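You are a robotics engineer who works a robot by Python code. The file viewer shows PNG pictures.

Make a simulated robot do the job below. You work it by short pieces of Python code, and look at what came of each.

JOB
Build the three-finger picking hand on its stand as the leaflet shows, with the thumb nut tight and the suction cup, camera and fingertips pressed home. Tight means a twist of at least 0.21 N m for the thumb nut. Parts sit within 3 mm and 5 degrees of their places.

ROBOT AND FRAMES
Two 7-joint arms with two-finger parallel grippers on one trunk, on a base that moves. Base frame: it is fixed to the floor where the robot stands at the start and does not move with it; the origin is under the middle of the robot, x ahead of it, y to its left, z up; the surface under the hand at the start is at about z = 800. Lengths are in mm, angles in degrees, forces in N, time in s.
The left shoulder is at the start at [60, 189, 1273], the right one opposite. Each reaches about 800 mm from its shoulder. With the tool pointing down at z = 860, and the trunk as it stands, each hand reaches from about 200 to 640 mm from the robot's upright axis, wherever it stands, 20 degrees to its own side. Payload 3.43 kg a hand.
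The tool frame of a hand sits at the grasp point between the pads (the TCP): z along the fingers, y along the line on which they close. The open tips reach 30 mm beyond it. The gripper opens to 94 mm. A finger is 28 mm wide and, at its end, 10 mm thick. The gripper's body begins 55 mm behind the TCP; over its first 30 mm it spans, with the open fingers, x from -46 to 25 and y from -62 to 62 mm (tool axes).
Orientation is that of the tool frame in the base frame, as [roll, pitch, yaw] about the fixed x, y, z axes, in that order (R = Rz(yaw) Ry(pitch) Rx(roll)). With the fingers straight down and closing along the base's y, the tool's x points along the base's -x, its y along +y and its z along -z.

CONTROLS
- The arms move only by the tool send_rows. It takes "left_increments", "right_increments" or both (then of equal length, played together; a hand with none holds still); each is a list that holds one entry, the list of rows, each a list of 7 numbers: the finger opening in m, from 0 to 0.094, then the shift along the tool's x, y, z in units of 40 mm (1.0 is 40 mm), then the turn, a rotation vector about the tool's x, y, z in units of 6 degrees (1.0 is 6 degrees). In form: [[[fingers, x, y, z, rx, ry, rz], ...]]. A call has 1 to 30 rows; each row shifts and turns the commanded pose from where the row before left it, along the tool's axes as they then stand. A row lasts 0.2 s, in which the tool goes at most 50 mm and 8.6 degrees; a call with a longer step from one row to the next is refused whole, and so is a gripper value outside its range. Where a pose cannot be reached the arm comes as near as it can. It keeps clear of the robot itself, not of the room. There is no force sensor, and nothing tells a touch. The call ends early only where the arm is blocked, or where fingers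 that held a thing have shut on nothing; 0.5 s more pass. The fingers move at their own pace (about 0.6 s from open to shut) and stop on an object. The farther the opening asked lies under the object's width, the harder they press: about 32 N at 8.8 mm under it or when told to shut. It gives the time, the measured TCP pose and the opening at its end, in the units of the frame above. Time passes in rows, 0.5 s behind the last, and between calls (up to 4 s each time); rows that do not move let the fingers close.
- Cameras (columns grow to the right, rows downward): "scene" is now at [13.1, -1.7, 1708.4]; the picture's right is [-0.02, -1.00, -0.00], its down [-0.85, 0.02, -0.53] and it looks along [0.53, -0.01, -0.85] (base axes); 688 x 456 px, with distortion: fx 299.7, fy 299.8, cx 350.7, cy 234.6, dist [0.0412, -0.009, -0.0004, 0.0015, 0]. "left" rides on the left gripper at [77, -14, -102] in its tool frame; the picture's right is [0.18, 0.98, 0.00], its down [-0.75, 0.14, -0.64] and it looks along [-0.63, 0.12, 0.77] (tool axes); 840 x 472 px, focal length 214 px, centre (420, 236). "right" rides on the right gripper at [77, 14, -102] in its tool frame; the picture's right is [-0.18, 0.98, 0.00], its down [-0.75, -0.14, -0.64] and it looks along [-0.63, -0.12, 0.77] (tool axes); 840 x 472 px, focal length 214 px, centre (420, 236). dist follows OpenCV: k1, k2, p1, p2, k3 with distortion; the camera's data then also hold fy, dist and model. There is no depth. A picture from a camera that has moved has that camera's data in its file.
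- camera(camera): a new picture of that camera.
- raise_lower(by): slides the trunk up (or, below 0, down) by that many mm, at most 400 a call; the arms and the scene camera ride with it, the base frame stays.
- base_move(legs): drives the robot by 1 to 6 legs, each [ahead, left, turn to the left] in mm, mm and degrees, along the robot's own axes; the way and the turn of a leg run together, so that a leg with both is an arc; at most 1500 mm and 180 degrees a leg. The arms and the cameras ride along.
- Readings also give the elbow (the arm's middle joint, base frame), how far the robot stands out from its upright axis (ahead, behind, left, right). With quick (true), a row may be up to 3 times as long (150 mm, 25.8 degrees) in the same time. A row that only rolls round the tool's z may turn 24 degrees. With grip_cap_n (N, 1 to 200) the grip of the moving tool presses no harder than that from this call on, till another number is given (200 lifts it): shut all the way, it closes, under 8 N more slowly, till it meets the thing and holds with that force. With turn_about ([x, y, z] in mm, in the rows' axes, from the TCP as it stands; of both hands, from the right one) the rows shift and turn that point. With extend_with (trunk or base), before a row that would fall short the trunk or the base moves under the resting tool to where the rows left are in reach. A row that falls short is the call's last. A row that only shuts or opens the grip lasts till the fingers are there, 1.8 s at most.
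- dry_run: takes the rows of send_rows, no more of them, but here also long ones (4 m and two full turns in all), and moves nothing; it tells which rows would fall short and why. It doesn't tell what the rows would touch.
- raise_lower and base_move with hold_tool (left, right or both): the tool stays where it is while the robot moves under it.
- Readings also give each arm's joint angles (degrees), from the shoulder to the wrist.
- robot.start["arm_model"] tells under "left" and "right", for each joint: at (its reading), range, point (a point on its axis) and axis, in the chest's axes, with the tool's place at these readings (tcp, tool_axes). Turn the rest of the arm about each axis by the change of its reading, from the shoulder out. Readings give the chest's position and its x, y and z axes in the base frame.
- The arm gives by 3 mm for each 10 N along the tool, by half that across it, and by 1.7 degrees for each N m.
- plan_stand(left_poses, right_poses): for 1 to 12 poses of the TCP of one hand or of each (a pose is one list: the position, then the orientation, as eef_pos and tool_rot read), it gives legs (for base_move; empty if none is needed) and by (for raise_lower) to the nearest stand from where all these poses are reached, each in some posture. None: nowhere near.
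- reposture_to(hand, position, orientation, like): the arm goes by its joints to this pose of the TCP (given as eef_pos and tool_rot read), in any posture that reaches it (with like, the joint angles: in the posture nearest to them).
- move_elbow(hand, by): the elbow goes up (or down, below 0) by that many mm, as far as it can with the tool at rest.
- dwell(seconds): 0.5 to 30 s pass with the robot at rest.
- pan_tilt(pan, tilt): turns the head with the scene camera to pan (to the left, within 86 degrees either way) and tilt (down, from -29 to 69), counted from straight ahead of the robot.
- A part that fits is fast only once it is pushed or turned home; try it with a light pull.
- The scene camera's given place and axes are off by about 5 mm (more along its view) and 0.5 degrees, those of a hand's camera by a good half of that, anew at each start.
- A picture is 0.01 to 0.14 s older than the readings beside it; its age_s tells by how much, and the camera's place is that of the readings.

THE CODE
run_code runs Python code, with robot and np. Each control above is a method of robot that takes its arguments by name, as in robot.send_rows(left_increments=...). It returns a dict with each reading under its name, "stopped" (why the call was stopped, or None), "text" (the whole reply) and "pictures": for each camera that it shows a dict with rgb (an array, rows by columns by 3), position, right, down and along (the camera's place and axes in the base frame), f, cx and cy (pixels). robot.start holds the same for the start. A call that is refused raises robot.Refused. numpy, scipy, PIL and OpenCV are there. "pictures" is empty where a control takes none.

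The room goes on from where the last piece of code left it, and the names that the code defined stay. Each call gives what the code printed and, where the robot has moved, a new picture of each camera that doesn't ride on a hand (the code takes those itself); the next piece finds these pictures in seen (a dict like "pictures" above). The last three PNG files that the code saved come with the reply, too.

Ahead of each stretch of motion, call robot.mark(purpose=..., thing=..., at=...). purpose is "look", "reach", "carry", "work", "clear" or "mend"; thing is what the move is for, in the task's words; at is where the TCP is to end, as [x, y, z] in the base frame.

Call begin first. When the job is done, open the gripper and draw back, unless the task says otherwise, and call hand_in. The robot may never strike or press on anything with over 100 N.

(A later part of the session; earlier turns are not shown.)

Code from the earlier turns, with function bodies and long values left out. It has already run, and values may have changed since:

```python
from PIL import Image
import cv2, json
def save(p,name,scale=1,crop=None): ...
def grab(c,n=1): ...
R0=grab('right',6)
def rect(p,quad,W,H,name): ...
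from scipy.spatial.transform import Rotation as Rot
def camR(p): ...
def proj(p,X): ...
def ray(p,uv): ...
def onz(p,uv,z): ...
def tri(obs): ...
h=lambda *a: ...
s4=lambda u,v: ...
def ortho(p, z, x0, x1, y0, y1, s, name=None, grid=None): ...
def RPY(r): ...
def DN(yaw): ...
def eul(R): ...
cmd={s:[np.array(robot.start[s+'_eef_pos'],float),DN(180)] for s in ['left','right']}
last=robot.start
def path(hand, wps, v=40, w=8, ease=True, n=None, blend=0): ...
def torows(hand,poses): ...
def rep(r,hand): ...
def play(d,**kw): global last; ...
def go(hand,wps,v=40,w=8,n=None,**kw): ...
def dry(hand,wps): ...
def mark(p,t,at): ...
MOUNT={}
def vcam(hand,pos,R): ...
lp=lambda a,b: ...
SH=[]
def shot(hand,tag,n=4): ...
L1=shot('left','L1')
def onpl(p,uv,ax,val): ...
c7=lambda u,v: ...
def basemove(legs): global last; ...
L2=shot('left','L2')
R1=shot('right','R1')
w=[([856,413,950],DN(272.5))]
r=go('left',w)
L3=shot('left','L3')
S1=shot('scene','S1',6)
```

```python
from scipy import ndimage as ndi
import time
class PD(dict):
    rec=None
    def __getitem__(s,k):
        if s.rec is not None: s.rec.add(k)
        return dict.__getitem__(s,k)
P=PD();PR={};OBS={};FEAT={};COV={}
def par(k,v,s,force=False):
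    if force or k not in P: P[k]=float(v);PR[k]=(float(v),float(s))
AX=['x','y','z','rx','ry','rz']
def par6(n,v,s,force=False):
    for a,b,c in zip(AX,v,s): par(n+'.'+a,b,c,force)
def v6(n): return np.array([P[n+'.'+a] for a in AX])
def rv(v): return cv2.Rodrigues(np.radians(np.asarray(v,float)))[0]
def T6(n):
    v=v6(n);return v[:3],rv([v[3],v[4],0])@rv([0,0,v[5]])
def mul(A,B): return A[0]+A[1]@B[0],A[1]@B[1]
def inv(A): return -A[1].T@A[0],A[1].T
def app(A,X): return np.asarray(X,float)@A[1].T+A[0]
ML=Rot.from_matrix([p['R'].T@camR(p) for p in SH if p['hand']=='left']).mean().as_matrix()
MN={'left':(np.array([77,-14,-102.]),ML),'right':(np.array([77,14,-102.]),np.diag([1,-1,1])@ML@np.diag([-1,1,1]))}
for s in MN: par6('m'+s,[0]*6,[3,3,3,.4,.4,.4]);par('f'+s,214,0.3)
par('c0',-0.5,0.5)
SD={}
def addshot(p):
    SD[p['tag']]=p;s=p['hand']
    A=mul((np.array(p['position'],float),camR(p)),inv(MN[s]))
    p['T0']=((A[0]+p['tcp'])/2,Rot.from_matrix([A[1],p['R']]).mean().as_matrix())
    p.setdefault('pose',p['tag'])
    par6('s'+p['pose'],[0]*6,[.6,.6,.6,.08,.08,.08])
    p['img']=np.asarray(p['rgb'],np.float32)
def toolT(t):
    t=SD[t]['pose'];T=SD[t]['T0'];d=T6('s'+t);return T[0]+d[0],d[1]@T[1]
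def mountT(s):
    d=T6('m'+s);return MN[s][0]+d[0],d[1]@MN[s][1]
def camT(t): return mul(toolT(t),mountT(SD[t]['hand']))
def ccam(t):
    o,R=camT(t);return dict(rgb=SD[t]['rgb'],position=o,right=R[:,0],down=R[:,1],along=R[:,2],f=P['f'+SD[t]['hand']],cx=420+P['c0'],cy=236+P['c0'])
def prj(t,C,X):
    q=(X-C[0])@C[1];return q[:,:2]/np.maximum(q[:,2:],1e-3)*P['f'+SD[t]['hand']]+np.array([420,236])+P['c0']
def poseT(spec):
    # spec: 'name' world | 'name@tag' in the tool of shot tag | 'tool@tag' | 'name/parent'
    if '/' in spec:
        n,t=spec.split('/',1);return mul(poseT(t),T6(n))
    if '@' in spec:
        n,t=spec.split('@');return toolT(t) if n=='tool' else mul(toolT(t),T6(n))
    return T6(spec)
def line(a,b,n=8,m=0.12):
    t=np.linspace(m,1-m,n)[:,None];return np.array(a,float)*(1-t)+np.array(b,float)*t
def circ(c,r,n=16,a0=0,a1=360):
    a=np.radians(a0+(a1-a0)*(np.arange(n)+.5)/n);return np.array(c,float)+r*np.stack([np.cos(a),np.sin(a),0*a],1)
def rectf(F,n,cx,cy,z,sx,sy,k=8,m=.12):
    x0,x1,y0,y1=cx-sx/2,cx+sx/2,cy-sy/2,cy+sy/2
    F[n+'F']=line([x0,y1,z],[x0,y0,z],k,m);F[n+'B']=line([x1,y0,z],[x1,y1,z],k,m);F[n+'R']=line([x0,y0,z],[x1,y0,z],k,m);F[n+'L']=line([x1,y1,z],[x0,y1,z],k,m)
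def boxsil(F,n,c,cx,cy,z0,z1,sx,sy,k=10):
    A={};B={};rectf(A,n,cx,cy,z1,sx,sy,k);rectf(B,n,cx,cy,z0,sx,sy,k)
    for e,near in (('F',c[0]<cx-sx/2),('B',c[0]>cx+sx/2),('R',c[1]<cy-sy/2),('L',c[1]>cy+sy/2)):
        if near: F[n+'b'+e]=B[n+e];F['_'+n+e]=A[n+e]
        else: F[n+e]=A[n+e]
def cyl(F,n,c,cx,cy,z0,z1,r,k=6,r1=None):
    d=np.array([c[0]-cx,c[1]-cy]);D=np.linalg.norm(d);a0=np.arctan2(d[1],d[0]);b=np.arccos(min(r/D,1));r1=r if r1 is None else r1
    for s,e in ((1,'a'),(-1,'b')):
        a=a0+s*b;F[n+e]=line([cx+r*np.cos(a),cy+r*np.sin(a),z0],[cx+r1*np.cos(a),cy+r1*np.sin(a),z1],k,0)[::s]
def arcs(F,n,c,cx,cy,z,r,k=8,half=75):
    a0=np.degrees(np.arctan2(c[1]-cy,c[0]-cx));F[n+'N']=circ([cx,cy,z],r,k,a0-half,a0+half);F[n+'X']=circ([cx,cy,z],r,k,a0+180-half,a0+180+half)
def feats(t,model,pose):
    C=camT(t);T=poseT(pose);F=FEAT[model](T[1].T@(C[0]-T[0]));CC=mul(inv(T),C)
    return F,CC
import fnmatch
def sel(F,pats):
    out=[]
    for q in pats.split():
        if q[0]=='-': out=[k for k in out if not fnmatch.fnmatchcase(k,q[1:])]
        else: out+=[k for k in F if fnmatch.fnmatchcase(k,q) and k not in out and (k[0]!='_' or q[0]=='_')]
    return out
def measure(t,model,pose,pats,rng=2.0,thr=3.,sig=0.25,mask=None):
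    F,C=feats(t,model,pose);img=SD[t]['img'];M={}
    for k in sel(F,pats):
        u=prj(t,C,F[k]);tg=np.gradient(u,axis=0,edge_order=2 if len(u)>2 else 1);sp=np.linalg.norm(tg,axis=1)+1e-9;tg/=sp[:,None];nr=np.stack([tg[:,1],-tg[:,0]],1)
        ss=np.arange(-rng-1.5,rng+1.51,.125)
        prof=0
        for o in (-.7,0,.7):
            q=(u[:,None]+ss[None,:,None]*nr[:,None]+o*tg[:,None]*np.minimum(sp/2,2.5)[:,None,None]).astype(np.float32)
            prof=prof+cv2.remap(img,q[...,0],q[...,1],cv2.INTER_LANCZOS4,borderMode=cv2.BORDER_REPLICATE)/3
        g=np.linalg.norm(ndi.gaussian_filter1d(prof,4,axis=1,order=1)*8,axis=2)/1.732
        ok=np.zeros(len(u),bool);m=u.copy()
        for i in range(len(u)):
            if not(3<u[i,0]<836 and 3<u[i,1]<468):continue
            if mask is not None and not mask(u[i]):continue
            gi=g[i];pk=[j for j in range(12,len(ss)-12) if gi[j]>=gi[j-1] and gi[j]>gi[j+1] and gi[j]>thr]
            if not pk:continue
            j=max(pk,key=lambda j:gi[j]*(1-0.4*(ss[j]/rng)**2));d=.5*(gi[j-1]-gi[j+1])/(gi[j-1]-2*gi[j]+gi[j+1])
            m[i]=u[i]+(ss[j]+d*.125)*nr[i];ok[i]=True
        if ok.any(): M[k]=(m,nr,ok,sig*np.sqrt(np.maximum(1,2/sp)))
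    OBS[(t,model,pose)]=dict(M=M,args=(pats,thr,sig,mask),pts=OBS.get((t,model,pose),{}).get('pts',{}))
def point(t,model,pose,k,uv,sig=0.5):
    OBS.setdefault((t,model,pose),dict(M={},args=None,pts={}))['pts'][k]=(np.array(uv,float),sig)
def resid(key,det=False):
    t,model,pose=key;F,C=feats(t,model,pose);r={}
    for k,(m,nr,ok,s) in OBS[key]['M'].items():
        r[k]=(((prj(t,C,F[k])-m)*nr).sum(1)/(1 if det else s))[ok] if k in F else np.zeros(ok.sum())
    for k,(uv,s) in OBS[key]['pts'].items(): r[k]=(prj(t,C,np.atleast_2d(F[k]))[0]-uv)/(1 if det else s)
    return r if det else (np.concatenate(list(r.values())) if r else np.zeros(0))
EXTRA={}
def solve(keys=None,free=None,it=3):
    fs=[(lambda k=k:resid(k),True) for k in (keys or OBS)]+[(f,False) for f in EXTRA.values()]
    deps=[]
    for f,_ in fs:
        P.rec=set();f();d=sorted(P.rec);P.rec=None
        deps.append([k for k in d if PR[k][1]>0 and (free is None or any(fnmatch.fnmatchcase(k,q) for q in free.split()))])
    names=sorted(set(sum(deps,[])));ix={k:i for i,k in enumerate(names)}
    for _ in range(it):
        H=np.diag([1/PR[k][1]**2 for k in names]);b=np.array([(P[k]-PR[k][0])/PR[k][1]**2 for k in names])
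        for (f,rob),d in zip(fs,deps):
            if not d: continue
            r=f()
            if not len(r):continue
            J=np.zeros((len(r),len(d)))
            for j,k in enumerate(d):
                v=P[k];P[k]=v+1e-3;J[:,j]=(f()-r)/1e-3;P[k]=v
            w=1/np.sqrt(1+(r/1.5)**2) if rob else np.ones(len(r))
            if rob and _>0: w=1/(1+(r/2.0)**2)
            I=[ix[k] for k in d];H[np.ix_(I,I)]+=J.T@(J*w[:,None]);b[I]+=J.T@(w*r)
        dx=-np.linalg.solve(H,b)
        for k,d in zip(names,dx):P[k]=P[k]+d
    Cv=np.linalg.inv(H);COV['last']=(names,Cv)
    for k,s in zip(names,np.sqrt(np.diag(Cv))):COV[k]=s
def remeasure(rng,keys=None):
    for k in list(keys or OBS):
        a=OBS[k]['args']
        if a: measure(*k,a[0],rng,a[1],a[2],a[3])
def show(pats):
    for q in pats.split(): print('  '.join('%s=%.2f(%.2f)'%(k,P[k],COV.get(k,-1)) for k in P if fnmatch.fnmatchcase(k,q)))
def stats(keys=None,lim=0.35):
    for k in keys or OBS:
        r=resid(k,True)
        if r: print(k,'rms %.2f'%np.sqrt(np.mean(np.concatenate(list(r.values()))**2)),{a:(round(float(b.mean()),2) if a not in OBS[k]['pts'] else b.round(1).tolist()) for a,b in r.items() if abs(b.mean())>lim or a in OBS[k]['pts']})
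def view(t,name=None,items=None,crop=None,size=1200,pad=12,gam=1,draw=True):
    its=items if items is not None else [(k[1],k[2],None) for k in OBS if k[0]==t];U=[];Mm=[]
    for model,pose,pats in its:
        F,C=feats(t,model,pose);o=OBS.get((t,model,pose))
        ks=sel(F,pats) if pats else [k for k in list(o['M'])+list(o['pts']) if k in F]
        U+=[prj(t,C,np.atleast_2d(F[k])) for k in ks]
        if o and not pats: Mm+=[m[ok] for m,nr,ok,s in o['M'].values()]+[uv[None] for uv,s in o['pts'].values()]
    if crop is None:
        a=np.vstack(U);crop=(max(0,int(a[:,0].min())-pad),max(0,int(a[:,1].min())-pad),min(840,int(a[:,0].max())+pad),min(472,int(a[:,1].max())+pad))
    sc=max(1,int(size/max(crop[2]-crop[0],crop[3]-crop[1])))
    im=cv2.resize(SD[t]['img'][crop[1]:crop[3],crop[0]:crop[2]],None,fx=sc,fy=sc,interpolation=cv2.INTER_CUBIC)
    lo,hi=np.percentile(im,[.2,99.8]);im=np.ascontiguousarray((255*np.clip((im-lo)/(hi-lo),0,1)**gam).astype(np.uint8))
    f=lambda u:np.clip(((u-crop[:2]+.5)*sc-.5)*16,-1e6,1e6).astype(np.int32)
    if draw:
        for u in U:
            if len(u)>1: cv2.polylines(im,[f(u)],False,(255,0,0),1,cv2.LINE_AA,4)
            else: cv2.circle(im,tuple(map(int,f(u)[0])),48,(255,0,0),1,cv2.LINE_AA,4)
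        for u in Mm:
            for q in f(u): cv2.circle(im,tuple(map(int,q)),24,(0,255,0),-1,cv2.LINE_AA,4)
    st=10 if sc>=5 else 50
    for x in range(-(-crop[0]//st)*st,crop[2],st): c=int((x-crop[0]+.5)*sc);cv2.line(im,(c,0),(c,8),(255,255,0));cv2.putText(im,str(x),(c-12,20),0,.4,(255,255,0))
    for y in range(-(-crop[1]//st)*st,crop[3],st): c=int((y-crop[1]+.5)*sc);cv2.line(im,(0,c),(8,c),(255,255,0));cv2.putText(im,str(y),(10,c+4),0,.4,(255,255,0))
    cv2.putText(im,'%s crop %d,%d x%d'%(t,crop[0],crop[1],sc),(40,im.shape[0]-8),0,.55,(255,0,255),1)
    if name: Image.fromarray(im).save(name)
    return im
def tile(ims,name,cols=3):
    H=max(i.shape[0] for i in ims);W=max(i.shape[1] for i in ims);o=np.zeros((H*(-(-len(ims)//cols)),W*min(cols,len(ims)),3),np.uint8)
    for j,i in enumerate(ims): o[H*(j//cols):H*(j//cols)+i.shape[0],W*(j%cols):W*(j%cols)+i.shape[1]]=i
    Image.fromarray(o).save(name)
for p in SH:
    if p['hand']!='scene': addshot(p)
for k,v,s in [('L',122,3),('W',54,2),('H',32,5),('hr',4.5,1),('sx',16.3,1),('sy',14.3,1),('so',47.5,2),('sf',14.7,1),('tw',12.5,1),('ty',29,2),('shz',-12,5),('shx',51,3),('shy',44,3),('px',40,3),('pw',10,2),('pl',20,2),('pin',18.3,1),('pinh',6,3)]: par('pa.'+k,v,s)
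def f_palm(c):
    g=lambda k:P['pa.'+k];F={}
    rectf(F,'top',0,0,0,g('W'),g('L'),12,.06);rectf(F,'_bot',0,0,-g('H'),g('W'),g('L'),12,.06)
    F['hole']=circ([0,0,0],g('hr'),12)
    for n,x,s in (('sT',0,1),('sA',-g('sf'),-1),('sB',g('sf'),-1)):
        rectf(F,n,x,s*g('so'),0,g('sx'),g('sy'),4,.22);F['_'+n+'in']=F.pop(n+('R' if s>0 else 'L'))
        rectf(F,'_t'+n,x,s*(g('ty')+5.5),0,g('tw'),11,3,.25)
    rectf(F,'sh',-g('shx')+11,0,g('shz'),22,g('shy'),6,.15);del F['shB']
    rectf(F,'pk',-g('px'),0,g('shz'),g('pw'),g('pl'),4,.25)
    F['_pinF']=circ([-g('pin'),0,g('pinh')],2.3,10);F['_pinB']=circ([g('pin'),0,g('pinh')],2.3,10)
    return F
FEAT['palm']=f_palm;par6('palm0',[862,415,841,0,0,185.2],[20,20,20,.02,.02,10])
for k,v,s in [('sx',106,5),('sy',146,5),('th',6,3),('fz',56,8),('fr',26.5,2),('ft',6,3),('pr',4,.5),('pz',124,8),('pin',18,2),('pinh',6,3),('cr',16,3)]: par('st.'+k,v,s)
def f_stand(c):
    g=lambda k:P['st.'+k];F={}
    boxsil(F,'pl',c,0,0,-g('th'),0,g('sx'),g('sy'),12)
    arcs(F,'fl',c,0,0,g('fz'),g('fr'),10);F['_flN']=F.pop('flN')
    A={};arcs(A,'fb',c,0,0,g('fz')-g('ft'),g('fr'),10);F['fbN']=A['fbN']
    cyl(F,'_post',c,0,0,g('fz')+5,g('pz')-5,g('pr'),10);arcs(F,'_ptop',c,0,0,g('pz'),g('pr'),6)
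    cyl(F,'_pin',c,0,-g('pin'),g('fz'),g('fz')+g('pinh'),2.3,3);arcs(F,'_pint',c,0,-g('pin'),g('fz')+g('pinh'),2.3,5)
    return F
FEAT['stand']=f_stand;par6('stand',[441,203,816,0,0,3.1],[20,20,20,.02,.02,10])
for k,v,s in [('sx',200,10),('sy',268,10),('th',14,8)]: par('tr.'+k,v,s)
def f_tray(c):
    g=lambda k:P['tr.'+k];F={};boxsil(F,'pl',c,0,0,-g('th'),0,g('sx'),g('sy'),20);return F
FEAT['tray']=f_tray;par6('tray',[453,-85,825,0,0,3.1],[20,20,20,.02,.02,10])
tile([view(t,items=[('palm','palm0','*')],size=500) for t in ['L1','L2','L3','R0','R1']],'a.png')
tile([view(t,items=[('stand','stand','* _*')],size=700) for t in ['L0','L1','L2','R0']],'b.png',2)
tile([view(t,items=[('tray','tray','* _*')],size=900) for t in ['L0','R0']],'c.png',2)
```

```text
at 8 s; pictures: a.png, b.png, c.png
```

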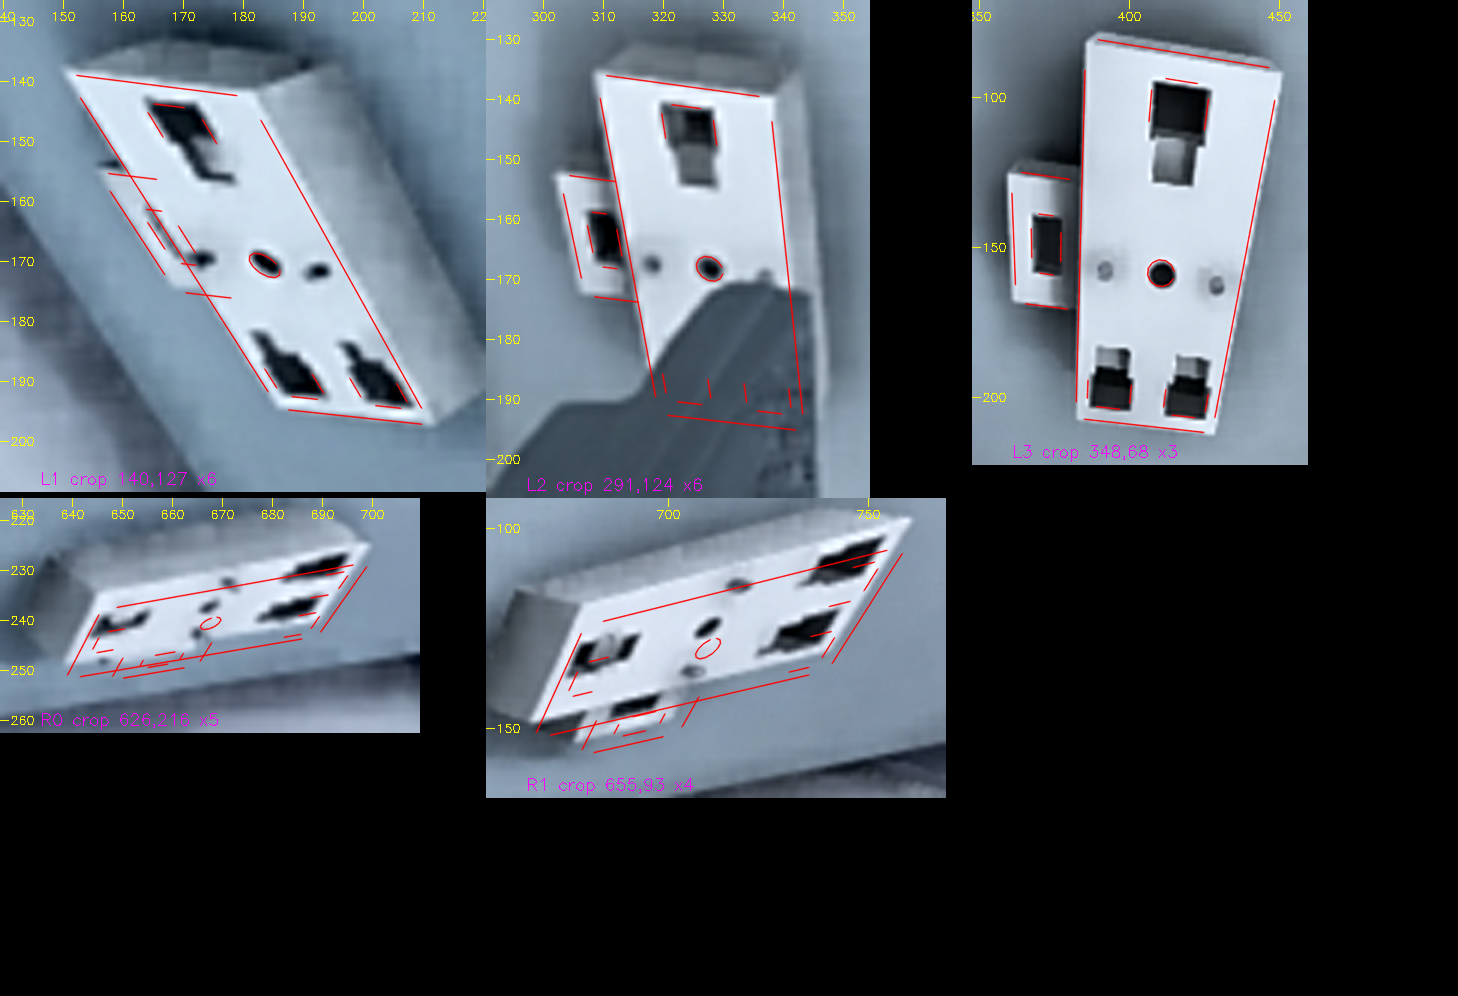

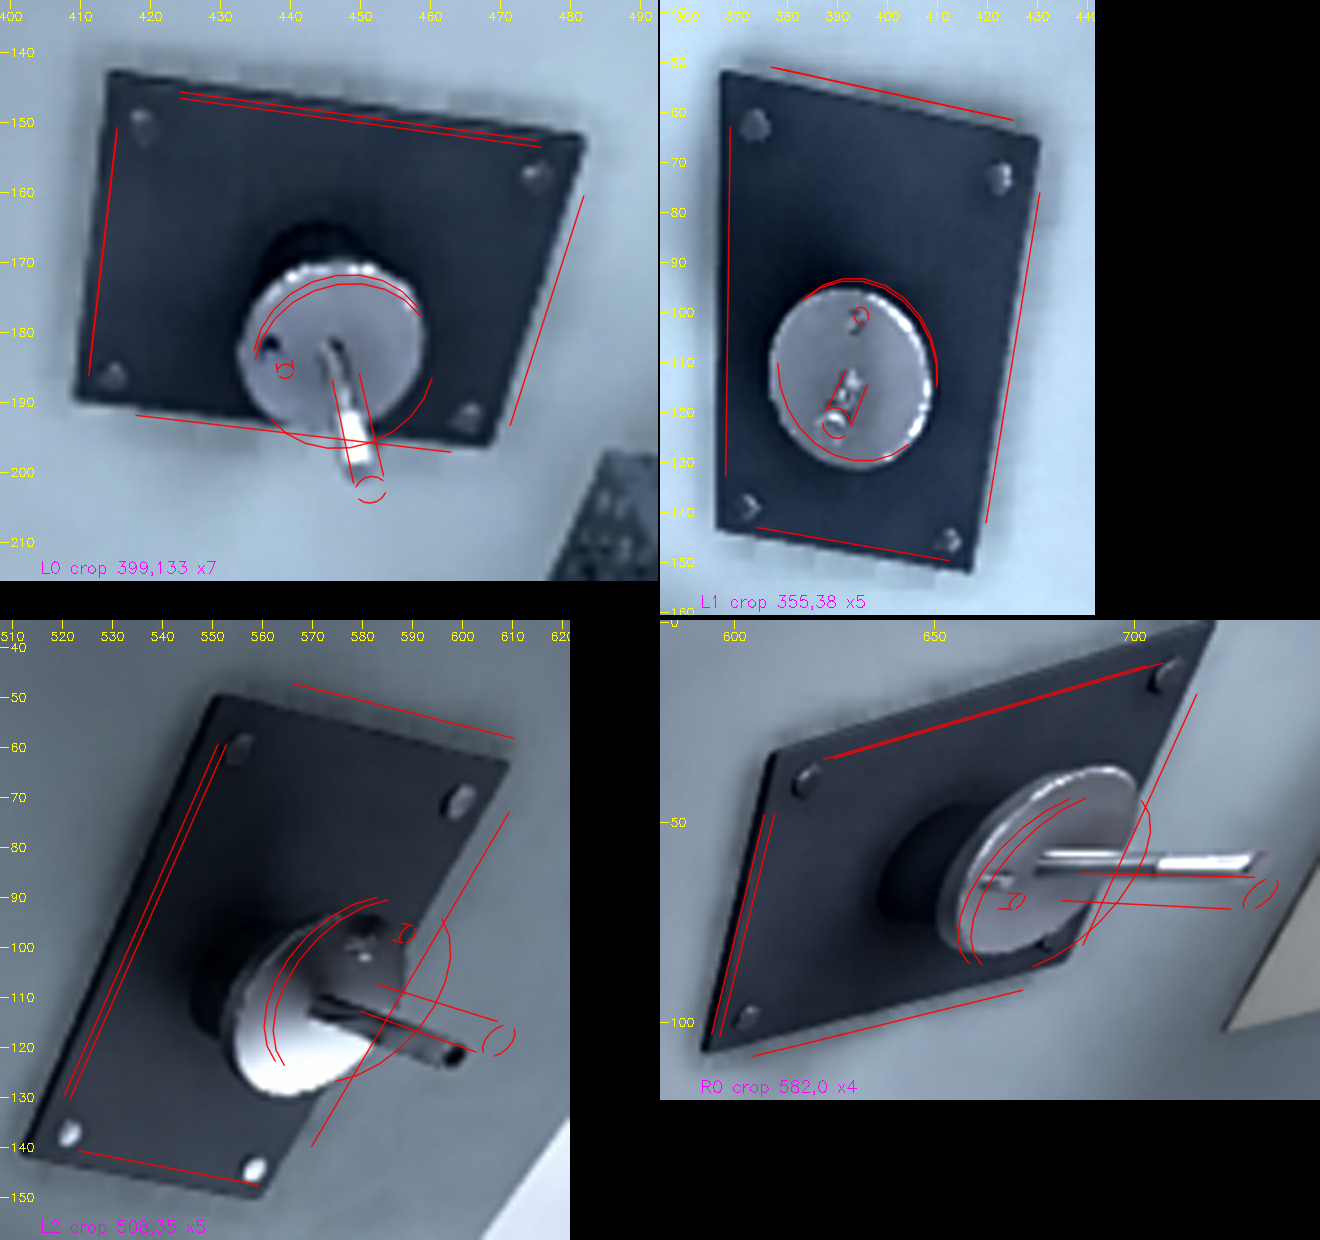

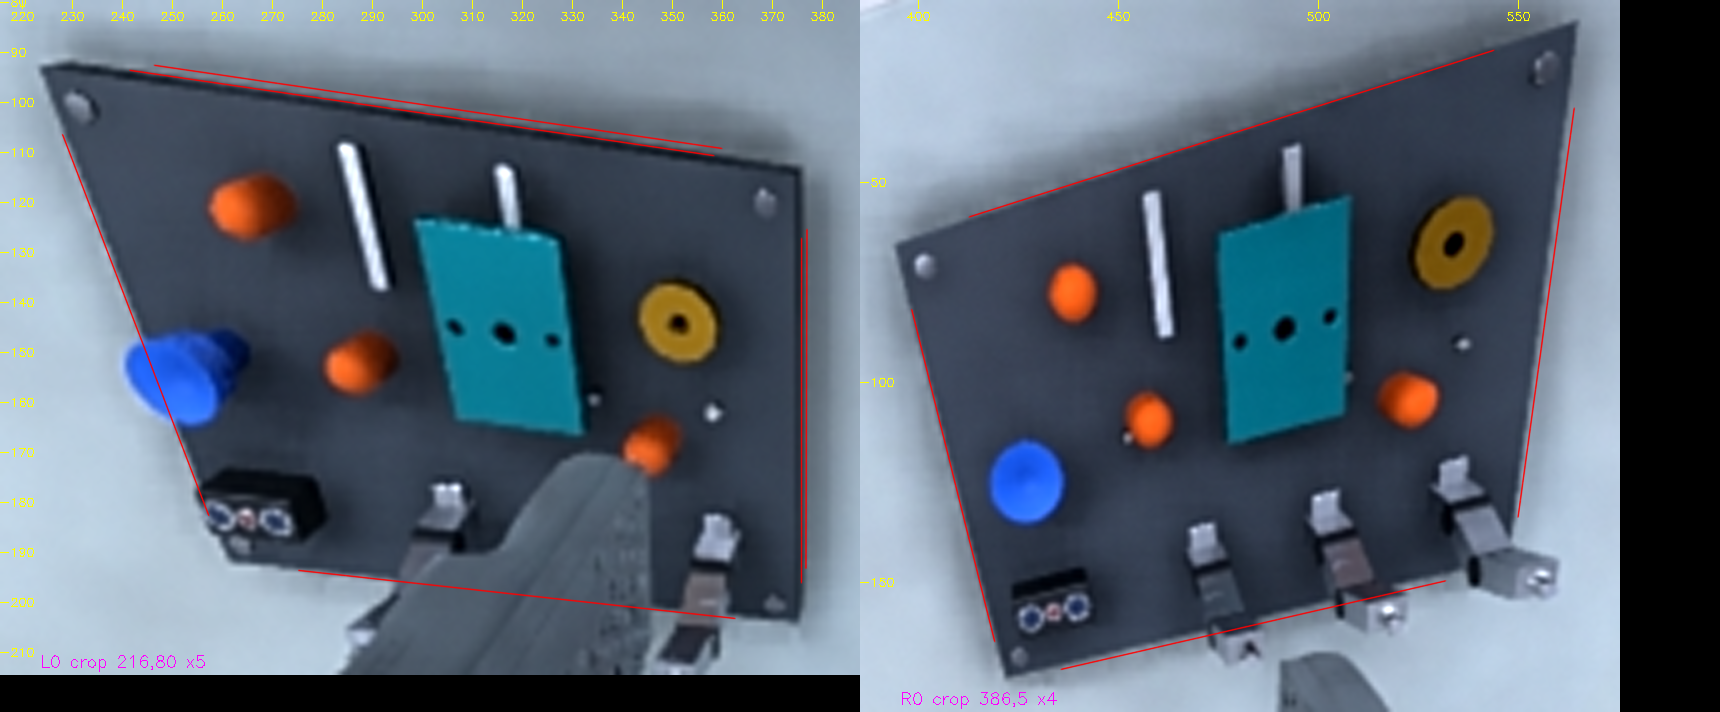

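```python
def corners(F,n,z,sx,sy,cx=0,cy=0):
    for a,i in (('F',-1),('B',1)):
        for b,j in (('R',-1),('L',1)): F['_'+n+a+b]=np.array([cx+i*sx/2,cy+j*sy/2,z])
def w_(f,ex):
    def g(c):
        F=f(c);ex(F);return F
    return g
FEAT['palm']=w_(f_palm,lambda F:(corners(F,'c',0,P['pa.W'],P['pa.L']),F.update(_o=np.zeros(3))))
FEAT['stand']=w_(f_stand,lambda F:(corners(F,'c',0,P['st.sx'],P['st.sy']),F.update(_o=np.array([0,0,P['st.pz']]),_f=np.array([0,0,P['st.fz']]),_p=np.array([0,-P['st.pin'],P['st.fz']+P['st.pinh']]))))
FEAT['tray']=w_(f_tray,lambda F:corners(F,'c',0,P['tr.sx'],P['tr.sy']))
hh=lambda u,v:np.array([u/2-.25,v/2-.25])
def pts_(t,m,ps,d,s=0.7):
    for k,uv in d.items(): point(t,m,ps,'_'+k,uv,s)
pts_('L0','stand','stand',dict(cFR=(413.7,143.3),cFL=(482.3,152.3),cBR=(409,189.5),cBL=(468.7,196.5),o=(449.7,200),f=(445.7,182.3),p=(437.3,182.5)))
pts_('L1','stand','stand',dict(cFR=(430.5,65.3),cFL=(417,152),cBR=(366.6,51.6),cBL=(365.8,143.3),o=(388.3,123.8),f=(392.7,113.7),p=(393.6,102.5)))
pts_('L2','stand','stand',dict(cFR=(609.7,63),cFL=(560,150.3),cBR=(551.5,49.5),cBL=(512.8,142),o=(598.3,121.6),f=(571.8,111.8),p=(581.5,101)))
pts_('R0','stand','stand',dict(cFR=(610.5,32.3),cFL=(720.5,-1),cBR=(593.7,107.5),cBL=(683.3,85),o=(729.5,60),f=(678,60),p=(668.5,64.5)))
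pts_('L0','tray','tray',dict(cFR=(223.7,93),cFL=(376,114.3),cBR=(261,191.7),cBL=(375.6,203.7)))
pts_('R0','tray','tray',dict(cFR=(394.4,65.7),cFL=(564.9,9.8),cBR=(422.2,173.8)))
pts_('L1','palm','palm0',dict(o=(183.7,170.5),cFL=(150.5,138),cBL=(182.5,141.7),cBR=(212,197.3),cFR=(186,194.2)))
pts_('L2','palm','palm0',dict(o=(327.8,168.3),cFL=(308.5,135.5),cBL=(338.7,139.5)))
pts_('L3','palm','palm0',dict(o=(411,159.3),cFL=hh(772,163),cBL=hh(902,184),cBR=(428.5,212.5),cFR=(382.4,207.4)))
pts_('R0','palm','palm0',dict(o=c7(615,1665),cFL=c7(413,1743),cBL=c7(457,1643),cBR=c7(840,1577)))
pts_('R1','palm','palm0',dict(o=(709.8,124.9),cFL=hh(1331,298),cBL=hh(1357,238),cBR=hh(1523,195),cFR=hh(1479,263)))
t0=time.time();solve(it=5);print(time.time()-t0);stats();show('mleft.* mright.* f* c0 palm0.* stand.* tray.* st.*')
for t in SD: print(t,v6('s'+t))
```

```text
0.6682946681976318
('L0', 'stand', 'stand') rms 0.22 {'_cFR': [0.1, -0.1], '_cFL': [-0.1, -0.2], '_cBR': [-0.0, 0.1], '_cBL': [-0.2, -0.3], '_o': [-0.1, -0.4], '_f': [0.1, 0.1], '_p': [0.2, 0.5]}
('L1', 'stand', 'stand') rms 0.20 {'_cFR': [0.1, -0.1], '_cFL': [0.2, -0.1], '_cBR': [0.1, 0.2], '_cBL': [0.4, 0.2], '_o': [0.1, 0.0], '_f': [-0.0, 0.3], '_p': [-0.4, 0.1]}
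('L2', 'stand', 'stand') rms 0.25 {'_cFR': [0.2, 0.2], '_cFL': [-0.1, 0.1], '_cBR': [0.4, -0.0], '_cBL': [-0.2, -0.2], '_o': [0.2, -0.1], '_f': [0.0, 0.2], '_p': [-0.4, -0.6]}
('R0', 'stand', 'stand') rms 0.36 {'_cFR': [0.3, 0.1], '_cFL': [0.1, -0.1], '_cBR': [-0.3, 0.1], '_cBL': [-0.2, -0.5], '_o': [0.1, 1.0], '_f': [-0.0, 0.4], '_p': [-0.0, -0.2]}
('L0', 'tray', 'tray') rms 0.23 {'_cFR': [-0.1, -0.1], '_cFL': [-0.4, 0.1], '_cBR': [0.4, 0.0], '_cBL': [0.2, 0.1]}
('R0', 'tray', 'tray') rms 0.15 {'_cFR': [-0.1, -0.0], '_cFL': [0.2, 0.0], '_cBR': [-0.2, -0.2]}
('L1', 'palm', 'palm0') rms 0.32 {'_o': [0.4, -0.2], '_cFL': [-0.3, -0.1], '_cBL': [-0.8, 0.2], '_cBR': [0.2, -0.1], '_cFR': [0.1, 0.2]}
('L2', 'palm', 'palm0') rms 0.18 {'_o': [0.1, 0.0], '_cFL': [0.1, 0.1], '_cBL': [-0.3, 0.2]}
('L3', 'palm', 'palm0') rms 0.27 {'_o': [-0.0, -0.1], '_cFL': [-0.0, 0.1], '_cBL': [0.5, 0.3], '_cBR': [-0.3, -0.3], '_cFR': [-0.2, -0.3]}
('R0', 'palm', 'palm0') rms 0.40 {'_o': [0.0, -0.3], '_cFL': [-0.7, 0.3], '_cBL': [0.4, 0.1], '_cBR': [0.4, -0.6]}
('R1', 'palm', 'palm0') rms 0.38 {'_o': [-0.1, -0.0], '_cFL': [-0.0, -0.2], '_cBL': [0.1, 0.1], '_cBR': [-0.6, 0.4], '_cFR': [0.8, -0.5]}
mleft.x=1.08(1.48)  mleft.y=3.50(1.37)  mleft.z=-0.52(2.32)  mleft.rx=-0.21(0.14)  mleft.ry=0.13(0.17)  mleft.rz=-0.23(0.13)
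mright.x=-3.46(1.80)  mright.y=0.69(2.07)  mright.z=0.05(2.36)  mright.rx=-0.09(0.19)  mright.ry=0.05(0.19)  mright.rz=0.01(0.16)
fleft=214.02(0.29)  fright=213.98(0.29)
c0=-0.61(0.40)
palm0.x=856.54(1.13)  palm0.y=415.06(1.29)  palm0.z=837.15(2.74)  palm0.rx=0.00(0.02)  palm0.ry=0.00(0.02)  palm0.rz=185.37(0.28)
stand.x=438.04(0.82)  stand.y=206.00(0.77)  stand.z=808.77(2.84)  stand.rx=0.00(0.02)  stand.ry=-0.00(0.02)  stand.rz=3.63(0.22)
tray.x=456.54(1.42)  tray.y=-82.00(1.47)  tray.z=814.64(3.68)  tray.rx=-0.00(0.02)  tray.ry=-0.00(0.02)  tray.rz=3.51(0.22)
st.sx=108.40(0.70)  st.sy=148.19(0.75)  st.th=6.00(3.00)  st.fz=53.19(1.12)  st.fr=26.50(2.00)  st.ft=6.00(3.00)  st.pr=4.00(0.50)  st.pz=123.55(1.13)  st.pin=18.13(0.60)  st.pinh=7.24(1.30)  st.cr=16.00(-1.00)
L0 [-0.01  0.01 -0.07  0.    0.    0.02]
R0 [ 0.17  0.    0.03  0.01  0.   -0.01]
L1 [-0.09  0.16  0.14  0.02 -0.01 -0.  ]
L2 [-0.05 -0.06  0.08 -0.01  0.01  0.01]
R1 [-0.04  0.03 -0.04 -0.    0.    0.01]
L3 [ 0.01 -0.14 -0.14 -0.01 -0.   -0.02]
at 8 s; pictures: none, as the robot has not moved
```

```python
def meas_all(rng):
    for t in ['L0','L1','L2','R0']: measure(t,'stand','stand','pl* flX',rng,5,.3)
    for t in ['L0','R0']: measure(t,'tray','tray','pl*',rng,5,.3,mask=(lambda u:not(288<u[0]<363 and u[1]>185)) if t=='L0' else (lambda u:not(u[0]>468 and u[1]>135)))
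    measure('L1','palm','palm0','top* hole sT? sA? sB?',rng,4,.3)
    measure('L2','palm','palm0','top* hole sT? sh? pk?',rng,4,.3,mask=lambda u:u[1]<170 or (u[0]<318 and u[1]<183))
    measure('L3','palm','palm0','* _botL',rng,4,.25)
    measure('R0','palm','palm0','top* _botL',rng,4,.3)
    measure('R1','palm','palm0','top* hole sT? sA? sB? sh? pkF _botL',rng,4,.3)
for rg in (2,1.5,1.2): meas_all(rg);solve()
stats();show('mleft.* mright.* f* c0 palm0.* stand.* tray.* st.* pa.* tr.*')
tile([view(t,items=[('palm','palm0',None)],size=650) for t in ['L1','L2','L3','R1']],'a.png',2)
for k,v,s in [('tz',30,.3),('tw',11,3)]: par('g.'+k,v,s)
def mkgrip(w):
    def f(c):
        F={}
        for n,s in (('m',-1),('p',1)):
            y=s*w/2;F[n+'tip']=line([-14,y,P['g.tz']],[14,y,P['g.tz']],8,0);F[n+'n']=line([14,y,30],[14,y,-30],8,0);F[n+'x']=line([-14,y,30],[-14,y,-30],8,0);F[n+'c']=line([0,y,30],[0,y,0],8,0)
        return F
    return f
FEAT['g94']=mkgrip(94)
tile([view(t,items=[('g94','tool@'+t,'*')],size=1500,crop=(280,155,560,300)) for t in ['L3','R1']],'b.png',1)
```

```text
('L0', 'stand', 'stand') rms 0.21 {'_cFR': [0.1, -0.1], '_cFL': [0.3, 0.1], '_cBR': [-0.2, 0.4], '_cBL': [-0.1, 0.3], '_o': [0.0, -0.1], '_f': [0.2, 0.2], '_p': [0.3, 0.7]}
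('L1', 'stand', 'stand') rms 0.16 {'_cFR': [0.3, -0.2], '_cFL': [0.0, 0.3], '_cBR': [-0.4, -0.5], '_cBL': [-0.2, 0.3], '_o': [-0.2, 0.2], '_f': [-0.2, 0.3], '_p': [-0.6, 0.0]}
('L2', 'stand', 'stand') rms 0.26 {'_cFR': [0.5, 0.2], '_cFL': [-0.6, 0.6], '_cBR': [0.2, -0.7], '_cBL': [-0.9, 0.0], '_o': [-0.5, 0.1], '_f': [-0.7, 0.2], '_p': [-0.8, -0.6]}
('R0', 'stand', 'stand') rms 0.29 {'_cFR': [0.3, -0.1], '_cFL': [0.9, -0.2], '_cBR': [-0.7, 0.8], '_cBL': [-0.1, 0.2], '_o': [0.2, 1.4], '_f': [-0.4, 0.7], '_p': [-0.0, 0.1]}
('L0', 'tray', 'tray') rms 0.15 {'_cFR': [-0.5, -0.3], '_cFL': [-0.8, 0.1], '_cBR': [0.2, 0.2], '_cBL': [-0.1, 0.4]}
('R0', 'tray', 'tray') rms 0.11 {'_cFR': [-0.4, -0.3], '_cFL': [0.2, -0.3], '_cBR': [-0.3, 0.4]}
('L1', 'palm', 'palm0') rms 0.19 {'_o': [0.3, -0.2], '_cFL': [-0.6, -0.1], '_cBL': [-0.9, 0.1], '_cBR': [0.4, -0.1], '_cFR': [0.1, 0.3]}
('L2', 'palm', 'palm0') rms 0.19 {'pkB': 0.48, '_o': [0.2, 0.0], '_cFL': [-0.1, 0.0], '_cBL': [-0.3, 0.1]}
('L3', 'palm', 'palm0') rms 0.14 {'_o': [-0.1, 0.1], '_cFL': [-0.6, 0.1], '_cBL': [0.6, 0.2], '_cBR': [-0.1, -0.1], '_cFR': [-0.3, 0.1]}
('R0', 'palm', 'palm0') rms 0.24 {'_o': [0.2, -0.2], '_cFL': [-0.5, 0.5], '_cBL': [0.5, 0.2], '_cBR': [0.6, -0.7]}
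('R1', 'palm', 'palm0') rms 0.23 {'_o': [0.2, 0.0], '_cFL': [0.2, 0.1], '_cBL': [0.4, 0.2], '_cBR': [-0.0, 0.2], '_cFR': [1.2, -0.5]}
mleft.x=1.69(0.96)  mleft.y=3.10(0.94)  mleft.z=-1.27(2.16)  mleft.rx=-0.30(0.08)  mleft.ry=0.01(0.08)  mleft.rz=-0.22(0.10)
mright.x=-3.50(1.30)  mright.y=0.35(1.33)  mright.z=0.90(2.16)  mright.rx=-0.23(0.10)  mright.ry=0.03(0.12)  mright.rz=0.05(0.12)
fleft=213.99(0.26)  fright=214.00(0.27)
c0=-0.43(0.23)
palm0.x=856.58(0.90)  palm0.y=414.92(0.97)  palm0.z=838.28(2.26)  palm0.rx=-0.00(0.02)  palm0.ry=-0.00(0.02)  palm0.rz=185.47(0.12)
stand.x=438.79(0.67)  stand.y=206.35(0.63)  stand.z=809.66(2.32)  stand.rx=0.00(0.02)  stand.ry=-0.00(0.02)  stand.rz=3.39(0.12)
tray.x=456.44(0.97)  tray.y=-82.14(0.97)  tray.z=816.56(2.47)  tray.rx=-0.00(0.02)  tray.ry=-0.00(0.02)  tray.rz=3.41(0.11)
st.sx=109.47(0.27)  st.sy=149.39(0.32)  st.th=5.31(0.41)  st.fz=52.16(0.44)  st.fr=27.57(0.21)  st.ft=6.00(3.00)  st.pr=4.00(0.50)  st.pz=123.21(0.81)  st.pin=18.32(0.57)  st.pinh=8.04(1.10)  st.cr=16.00(-1.00)
pa.L=123.90(0.28)  pa.W=56.12(0.14)  pa.H=35.47(0.32)  pa.hr=4.27(0.07)  pa.sx=16.30(0.10)  pa.sy=14.37(0.97)  pa.so=48.05(0.50)  pa.sf=14.87(0.07)  pa.tw=12.50(1.00)  pa.ty=29.00(2.00)  pa.shz=-14.10(0.18)  pa.shx=54.07(0.16)  pa.shy=43.95(0.17)  pa.px=41.07(0.14)  pa.pw=10.08(0.18)  pa.pl=19.94(0.21)  pa.pin=18.30(1.00)  pa.pinh=6.00(3.00)
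tr.sx=200.20(0.73)  tr.sy=270.54(0.86)  tr.th=13.52(2.04)
at 8 s; pictures: a.png, b.png
```

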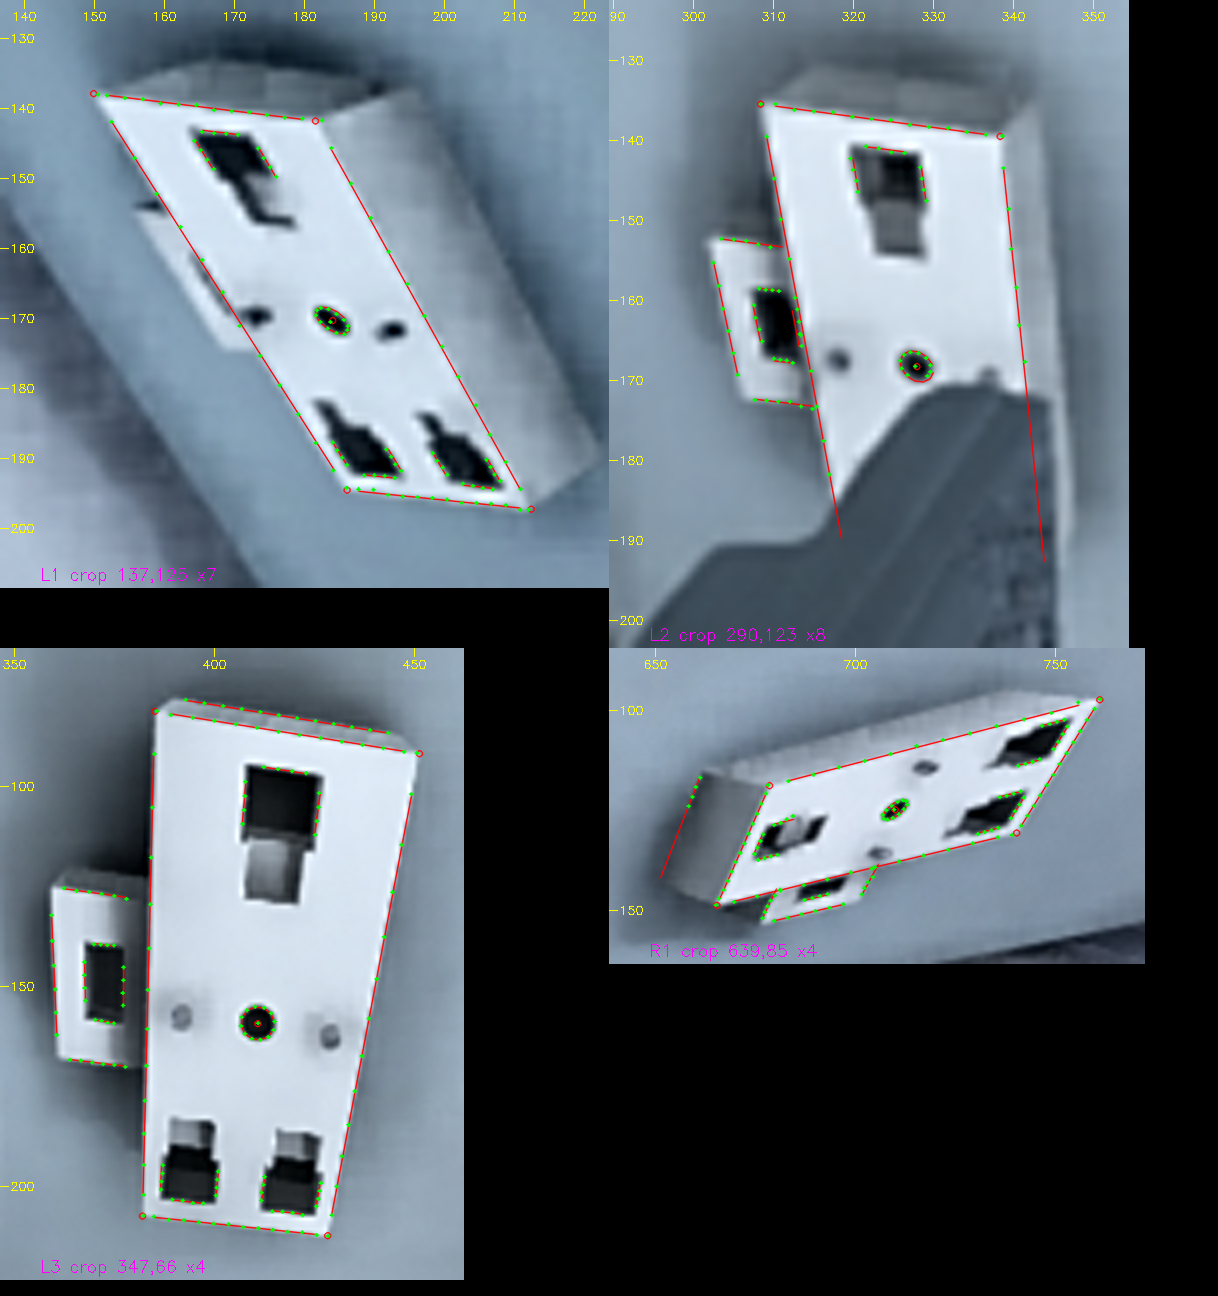

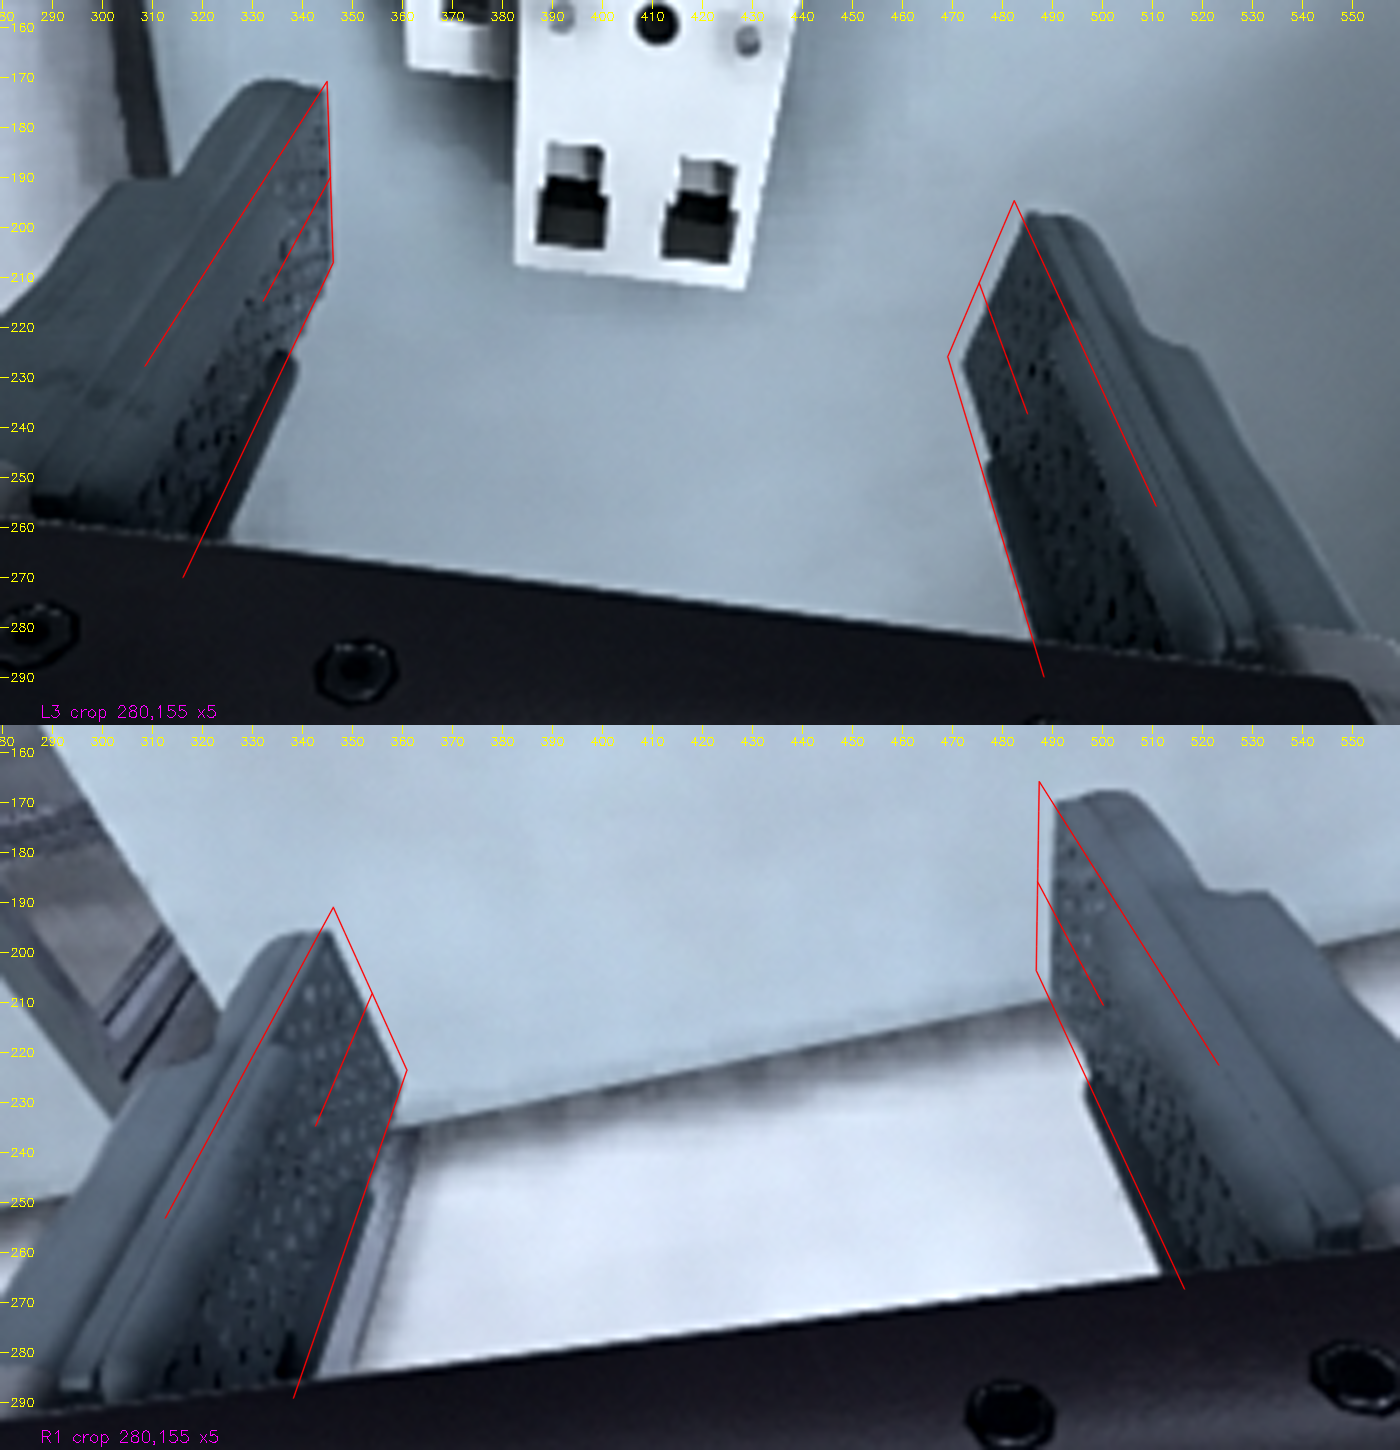

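```python
for k,v,s in [('tz',30,.4),('tw',13.5,1),('dw',0,.3),('sx',25,3),('sz',-66,5),('sy1',19,5),('sy2',35,5),('ex',23,3),('ez',-55,1)]: par('g.'+k,v,s,True)
def mkgrip(w):
    def f(c):
        F={};g=lambda k:P['g.'+k]
        for n,s in (('m',-1),('p',1)):
            y=s*(w/2+g('dw'));F[n+'tip']=line([-g('tw'),y,g('tz')],[g('tw'),y,g('tz')],8,.15)
            F['_'+n+'n']=np.array([g('tw'),y,g('tz')]);F['_'+n+'x']=np.array([-g('tw'),y,g('tz')])
            F['_'+n+'s1']=np.array([g('sx'),s*g('sy1'),g('sz')]);F['_'+n+'s2']=np.array([g('sx'),s*g('sy2'),g('sz')])
        F['edge']=line([g('ex'),-30,g('ez')],[g('ex'),30,g('ez')],10,0)
        return F
    return f
FEAT['g94']=mkgrip(94)
def ringc(t,uv):
    im=SD[t]['img'].mean(2);x,y=int(uv[0]),int(uv[1]);a=cv2.resize(im[y-13:y+14,x-15:x+16],None,fx=8,fy=8,interpolation=cv2.INTER_CUBIC)
    bg=cv2.morphologyEx(a,cv2.MORPH_CLOSE,np.ones((1,200),np.uint8));m=(a<0.78*bg).astype(np.uint8)
    n,l,st,_=cv2.connectedComponentsWithStats(m);q=np.argwhere(np.isin(l,[i for i in range(1,n) if st[i,4]>300]))[:,::-1].astype(np.int32)
    M=cv2.moments(cv2.convexHull(q));return np.array([x-15+(M['m10']/M['m00']+.5)/8-.5,y-13+(M['m01']/M['m00']+.5)/8-.5])
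for t,ss in (('L3',[(573,564),(702,578),(983,609),(1086,620)]),('R1',[(552,632),(662,619),(964,586),(1104,571)])):
    for k,u in zip(['ms2','ms1','ps1','ps2'],ss):
        c=ringc(t,hh(*u));print(c,hh(*u));point(t,'g94','tool@'+t,'_'+k,c if np.linalg.norm(c-hh(*u))<1 else hh(*u),.3)
pts_('L3','g94','tool@L3',dict(mn=(344.7,172.3),mx=(346,207.7),pn=(485,196.6),px=(472.1,227.7)),.4)
pts_('R1','g94','tool@R1',dict(mn=(345.5,195.7),mx=(359.6,227),pn=(490.8,170),px=(489.6,207.5)),.4)
solve()
for t in ('L3','R1'): measure(t,'g94','tool@'+t,'*',4,5,.2)
solve();remeasure(1.3)
def fix(k,v,s=0.05): P[k]=float(v);PR[k]=(float(v),s)
for k,v in {'pa.L':124,'pa.W':56,'pa.shz':-14,'pa.shx':54,'pa.shy':44,'pa.px':41}.items(): fix(k,v,.1)
fix('c0',-.5,.1);fix('fleft',214,.1);fix('fright',214,.1)
EXTRA['flat']=lambda:np.array([(P['stand.z']-6-(P['palm0.z']-P['pa.H']))/.7,(P['stand.rz']-P['tray.rz'])/.05])
solve()
stats([k for k in OBS if k[1]=='g94']);show('mleft.* mright.* f* c0 palm0.* stand.* tray.* st.* pa.* tr.* g.*')
for t in SD: print(t,v6('s'+t),toolT(t)[0]-SD[t]['tcp'],toolT(t)[0]-SD[t]['cmd'][0],np.degrees(Rot.from_matrix(toolT(t)[1]@SD[t]['cmd'][1].T).as_rotvec()))
```

```text
[284.05 280.13] [286.25 281.75]
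[360.14 284.62] [350.75 288.75]
[496.92 305.23] [491.25 304.25]
[543.93 312.32] [542.75 309.75]
[271.87 315.62] [275.75 315.75]
[330.62 310.5 ] [330.75 309.25]
[481.87 293.96] [481.75 292.75]
[552.27 287.02] [551.75 285.25]
('L3', 'g94', 'tool@L3') rms 0.19 {'_ms2': [-0.1, 0.1], '_ms1': [0.2, 0.1], '_ps1': [0.1, -0.1], '_ps2': [-0.1, -0.0], '_mn': [0.1, 0.2], '_mx': [-0.0, 0.4], '_pn': [0.1, 0.3], '_px': [-0.4, -0.3]}
('R1', 'g94', 'tool@R1') rms 0.23 {'_ms2': [-0.1, -0.0], '_ms1': [0.1, 0.3], '_ps1': [0.1, -0.0], '_ps2': [-0.1, -0.3], '_mn': [-0.0, -0.3], '_mx': [0.5, 0.1], '_pn': [-0.5, -0.1], '_px': [-0.2, -0.6]}
mleft.x=0.94(0.40)  mleft.y=2.22(0.14)  mleft.z=1.51(0.65)  mleft.rx=-0.23(0.04)  mleft.ry=0.06(0.06)  mleft.rz=-0.28(0.05)
mright.x=-2.61(0.38)  mright.y=-0.26(0.17)  mright.z=5.13(0.64)  mright.rx=-0.25(0.04)  mright.ry=-0.06(0.07)  mright.rz=0.06(0.06)
fleft=214.00(0.09)  fright=214.01(0.10)
c0=-0.52(0.09)
palm0.x=857.39(0.44)  palm0.y=415.36(0.49)  palm0.z=835.25(0.82)  palm0.rx=-0.00(0.02)  palm0.ry=-0.00(0.02)  palm0.rz=185.51(0.08)
stand.x=439.36(0.35)  stand.y=206.43(0.41)  stand.z=805.77(0.87)  stand.rx=0.00(0.02)  stand.ry=-0.00(0.02)  stand.rz=3.43(0.07)
tray.x=456.94(0.48)  tray.y=-82.34(0.44)  tray.z=813.29(1.16)  tray.rx=-0.00(0.02)  tray.ry=-0.00(0.02)  tray.rz=3.43(0.07)
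st.sx=109.70(0.19)  st.sy=149.69(0.21)  st.th=5.09(0.38)  st.fz=52.13(0.41)  st.fr=27.70(0.20)  st.ft=6.00(3.00)  st.pr=4.00(0.50)  st.pz=123.48(0.74)  st.pin=18.30(0.57)  st.pinh=8.17(1.10)  st.cr=16.00(-1.00)
pa.L=123.97(0.09)  pa.W=56.09(0.07)  pa.H=35.51(0.28)  pa.hr=4.28(0.07)  pa.sx=16.34(0.10)  pa.sy=14.37(0.97)  pa.so=48.08(0.49)  pa.sf=14.87(0.07)  pa.tw=12.50(1.00)  pa.ty=29.00(2.00)  pa.shz=-14.00(0.08)  pa.shx=54.05(0.07)  pa.shy=43.99(0.08)  pa.px=41.04(0.07)  pa.pw=10.09(0.18)  pa.pl=19.94(0.20)  pa.pin=18.30(1.00)  pa.pinh=6.00(3.00)
tr.sx=200.12(0.53)  tr.sy=270.40(0.60)  tr.th=14.22(1.82)
g.tz=29.82(0.39)  g.tw=13.56(0.13)  g.dw=0.26(0.20)  g.sx=24.56(0.35)  g.sz=-63.49(0.56)  g.sy1=21.21(0.17)  g.sy2=38.60(0.30)  g.ex=23.93(1.19)  g.ez=-54.80(0.92)
L0 [-0.13  0.43 -0.2   0.1   0.03 -0.  ] [-0.91 -0.39  0.33] [-0.91 -0.39  0.33] [ 0.17  0.04 -0.01]
R0 [ 0.67  0.22  0.4   0.02  0.   -0.01] [ 1.49  0.5  -0.13] [ 1.49  0.5  -0.13] [-0.05  0.04 -0.03]
L1 [-0.38 -0.35  0.34  0.    0.02 -0.03] [-0.27 -1.01  0.79] [-1.37 -0.21  0.99] [-0.01  0.1   0.12]
L2 [-0.18 -0.19 -0.13 -0.03  0.    0.01] [0.96 0.11 0.13] [0.96 0.11 0.13] [-0.03  0.11 -0.01]
R1 [ 0.27  0.29  0.17  0.04 -0.03  0.01] [ 0.22  0.03 -0.39] [ 0.22  0.03 -0.39] [0.   0.14 0.01]
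L3 [-0.25 -0.41 -0.55  0.03  0.05 -0.05] [-0.24 -0.97  0.54] [-2.14 -0.67  3.14] [-0.06  0.28 -0.27]
at 8 s; pictures: none, as the robot has not moved
```

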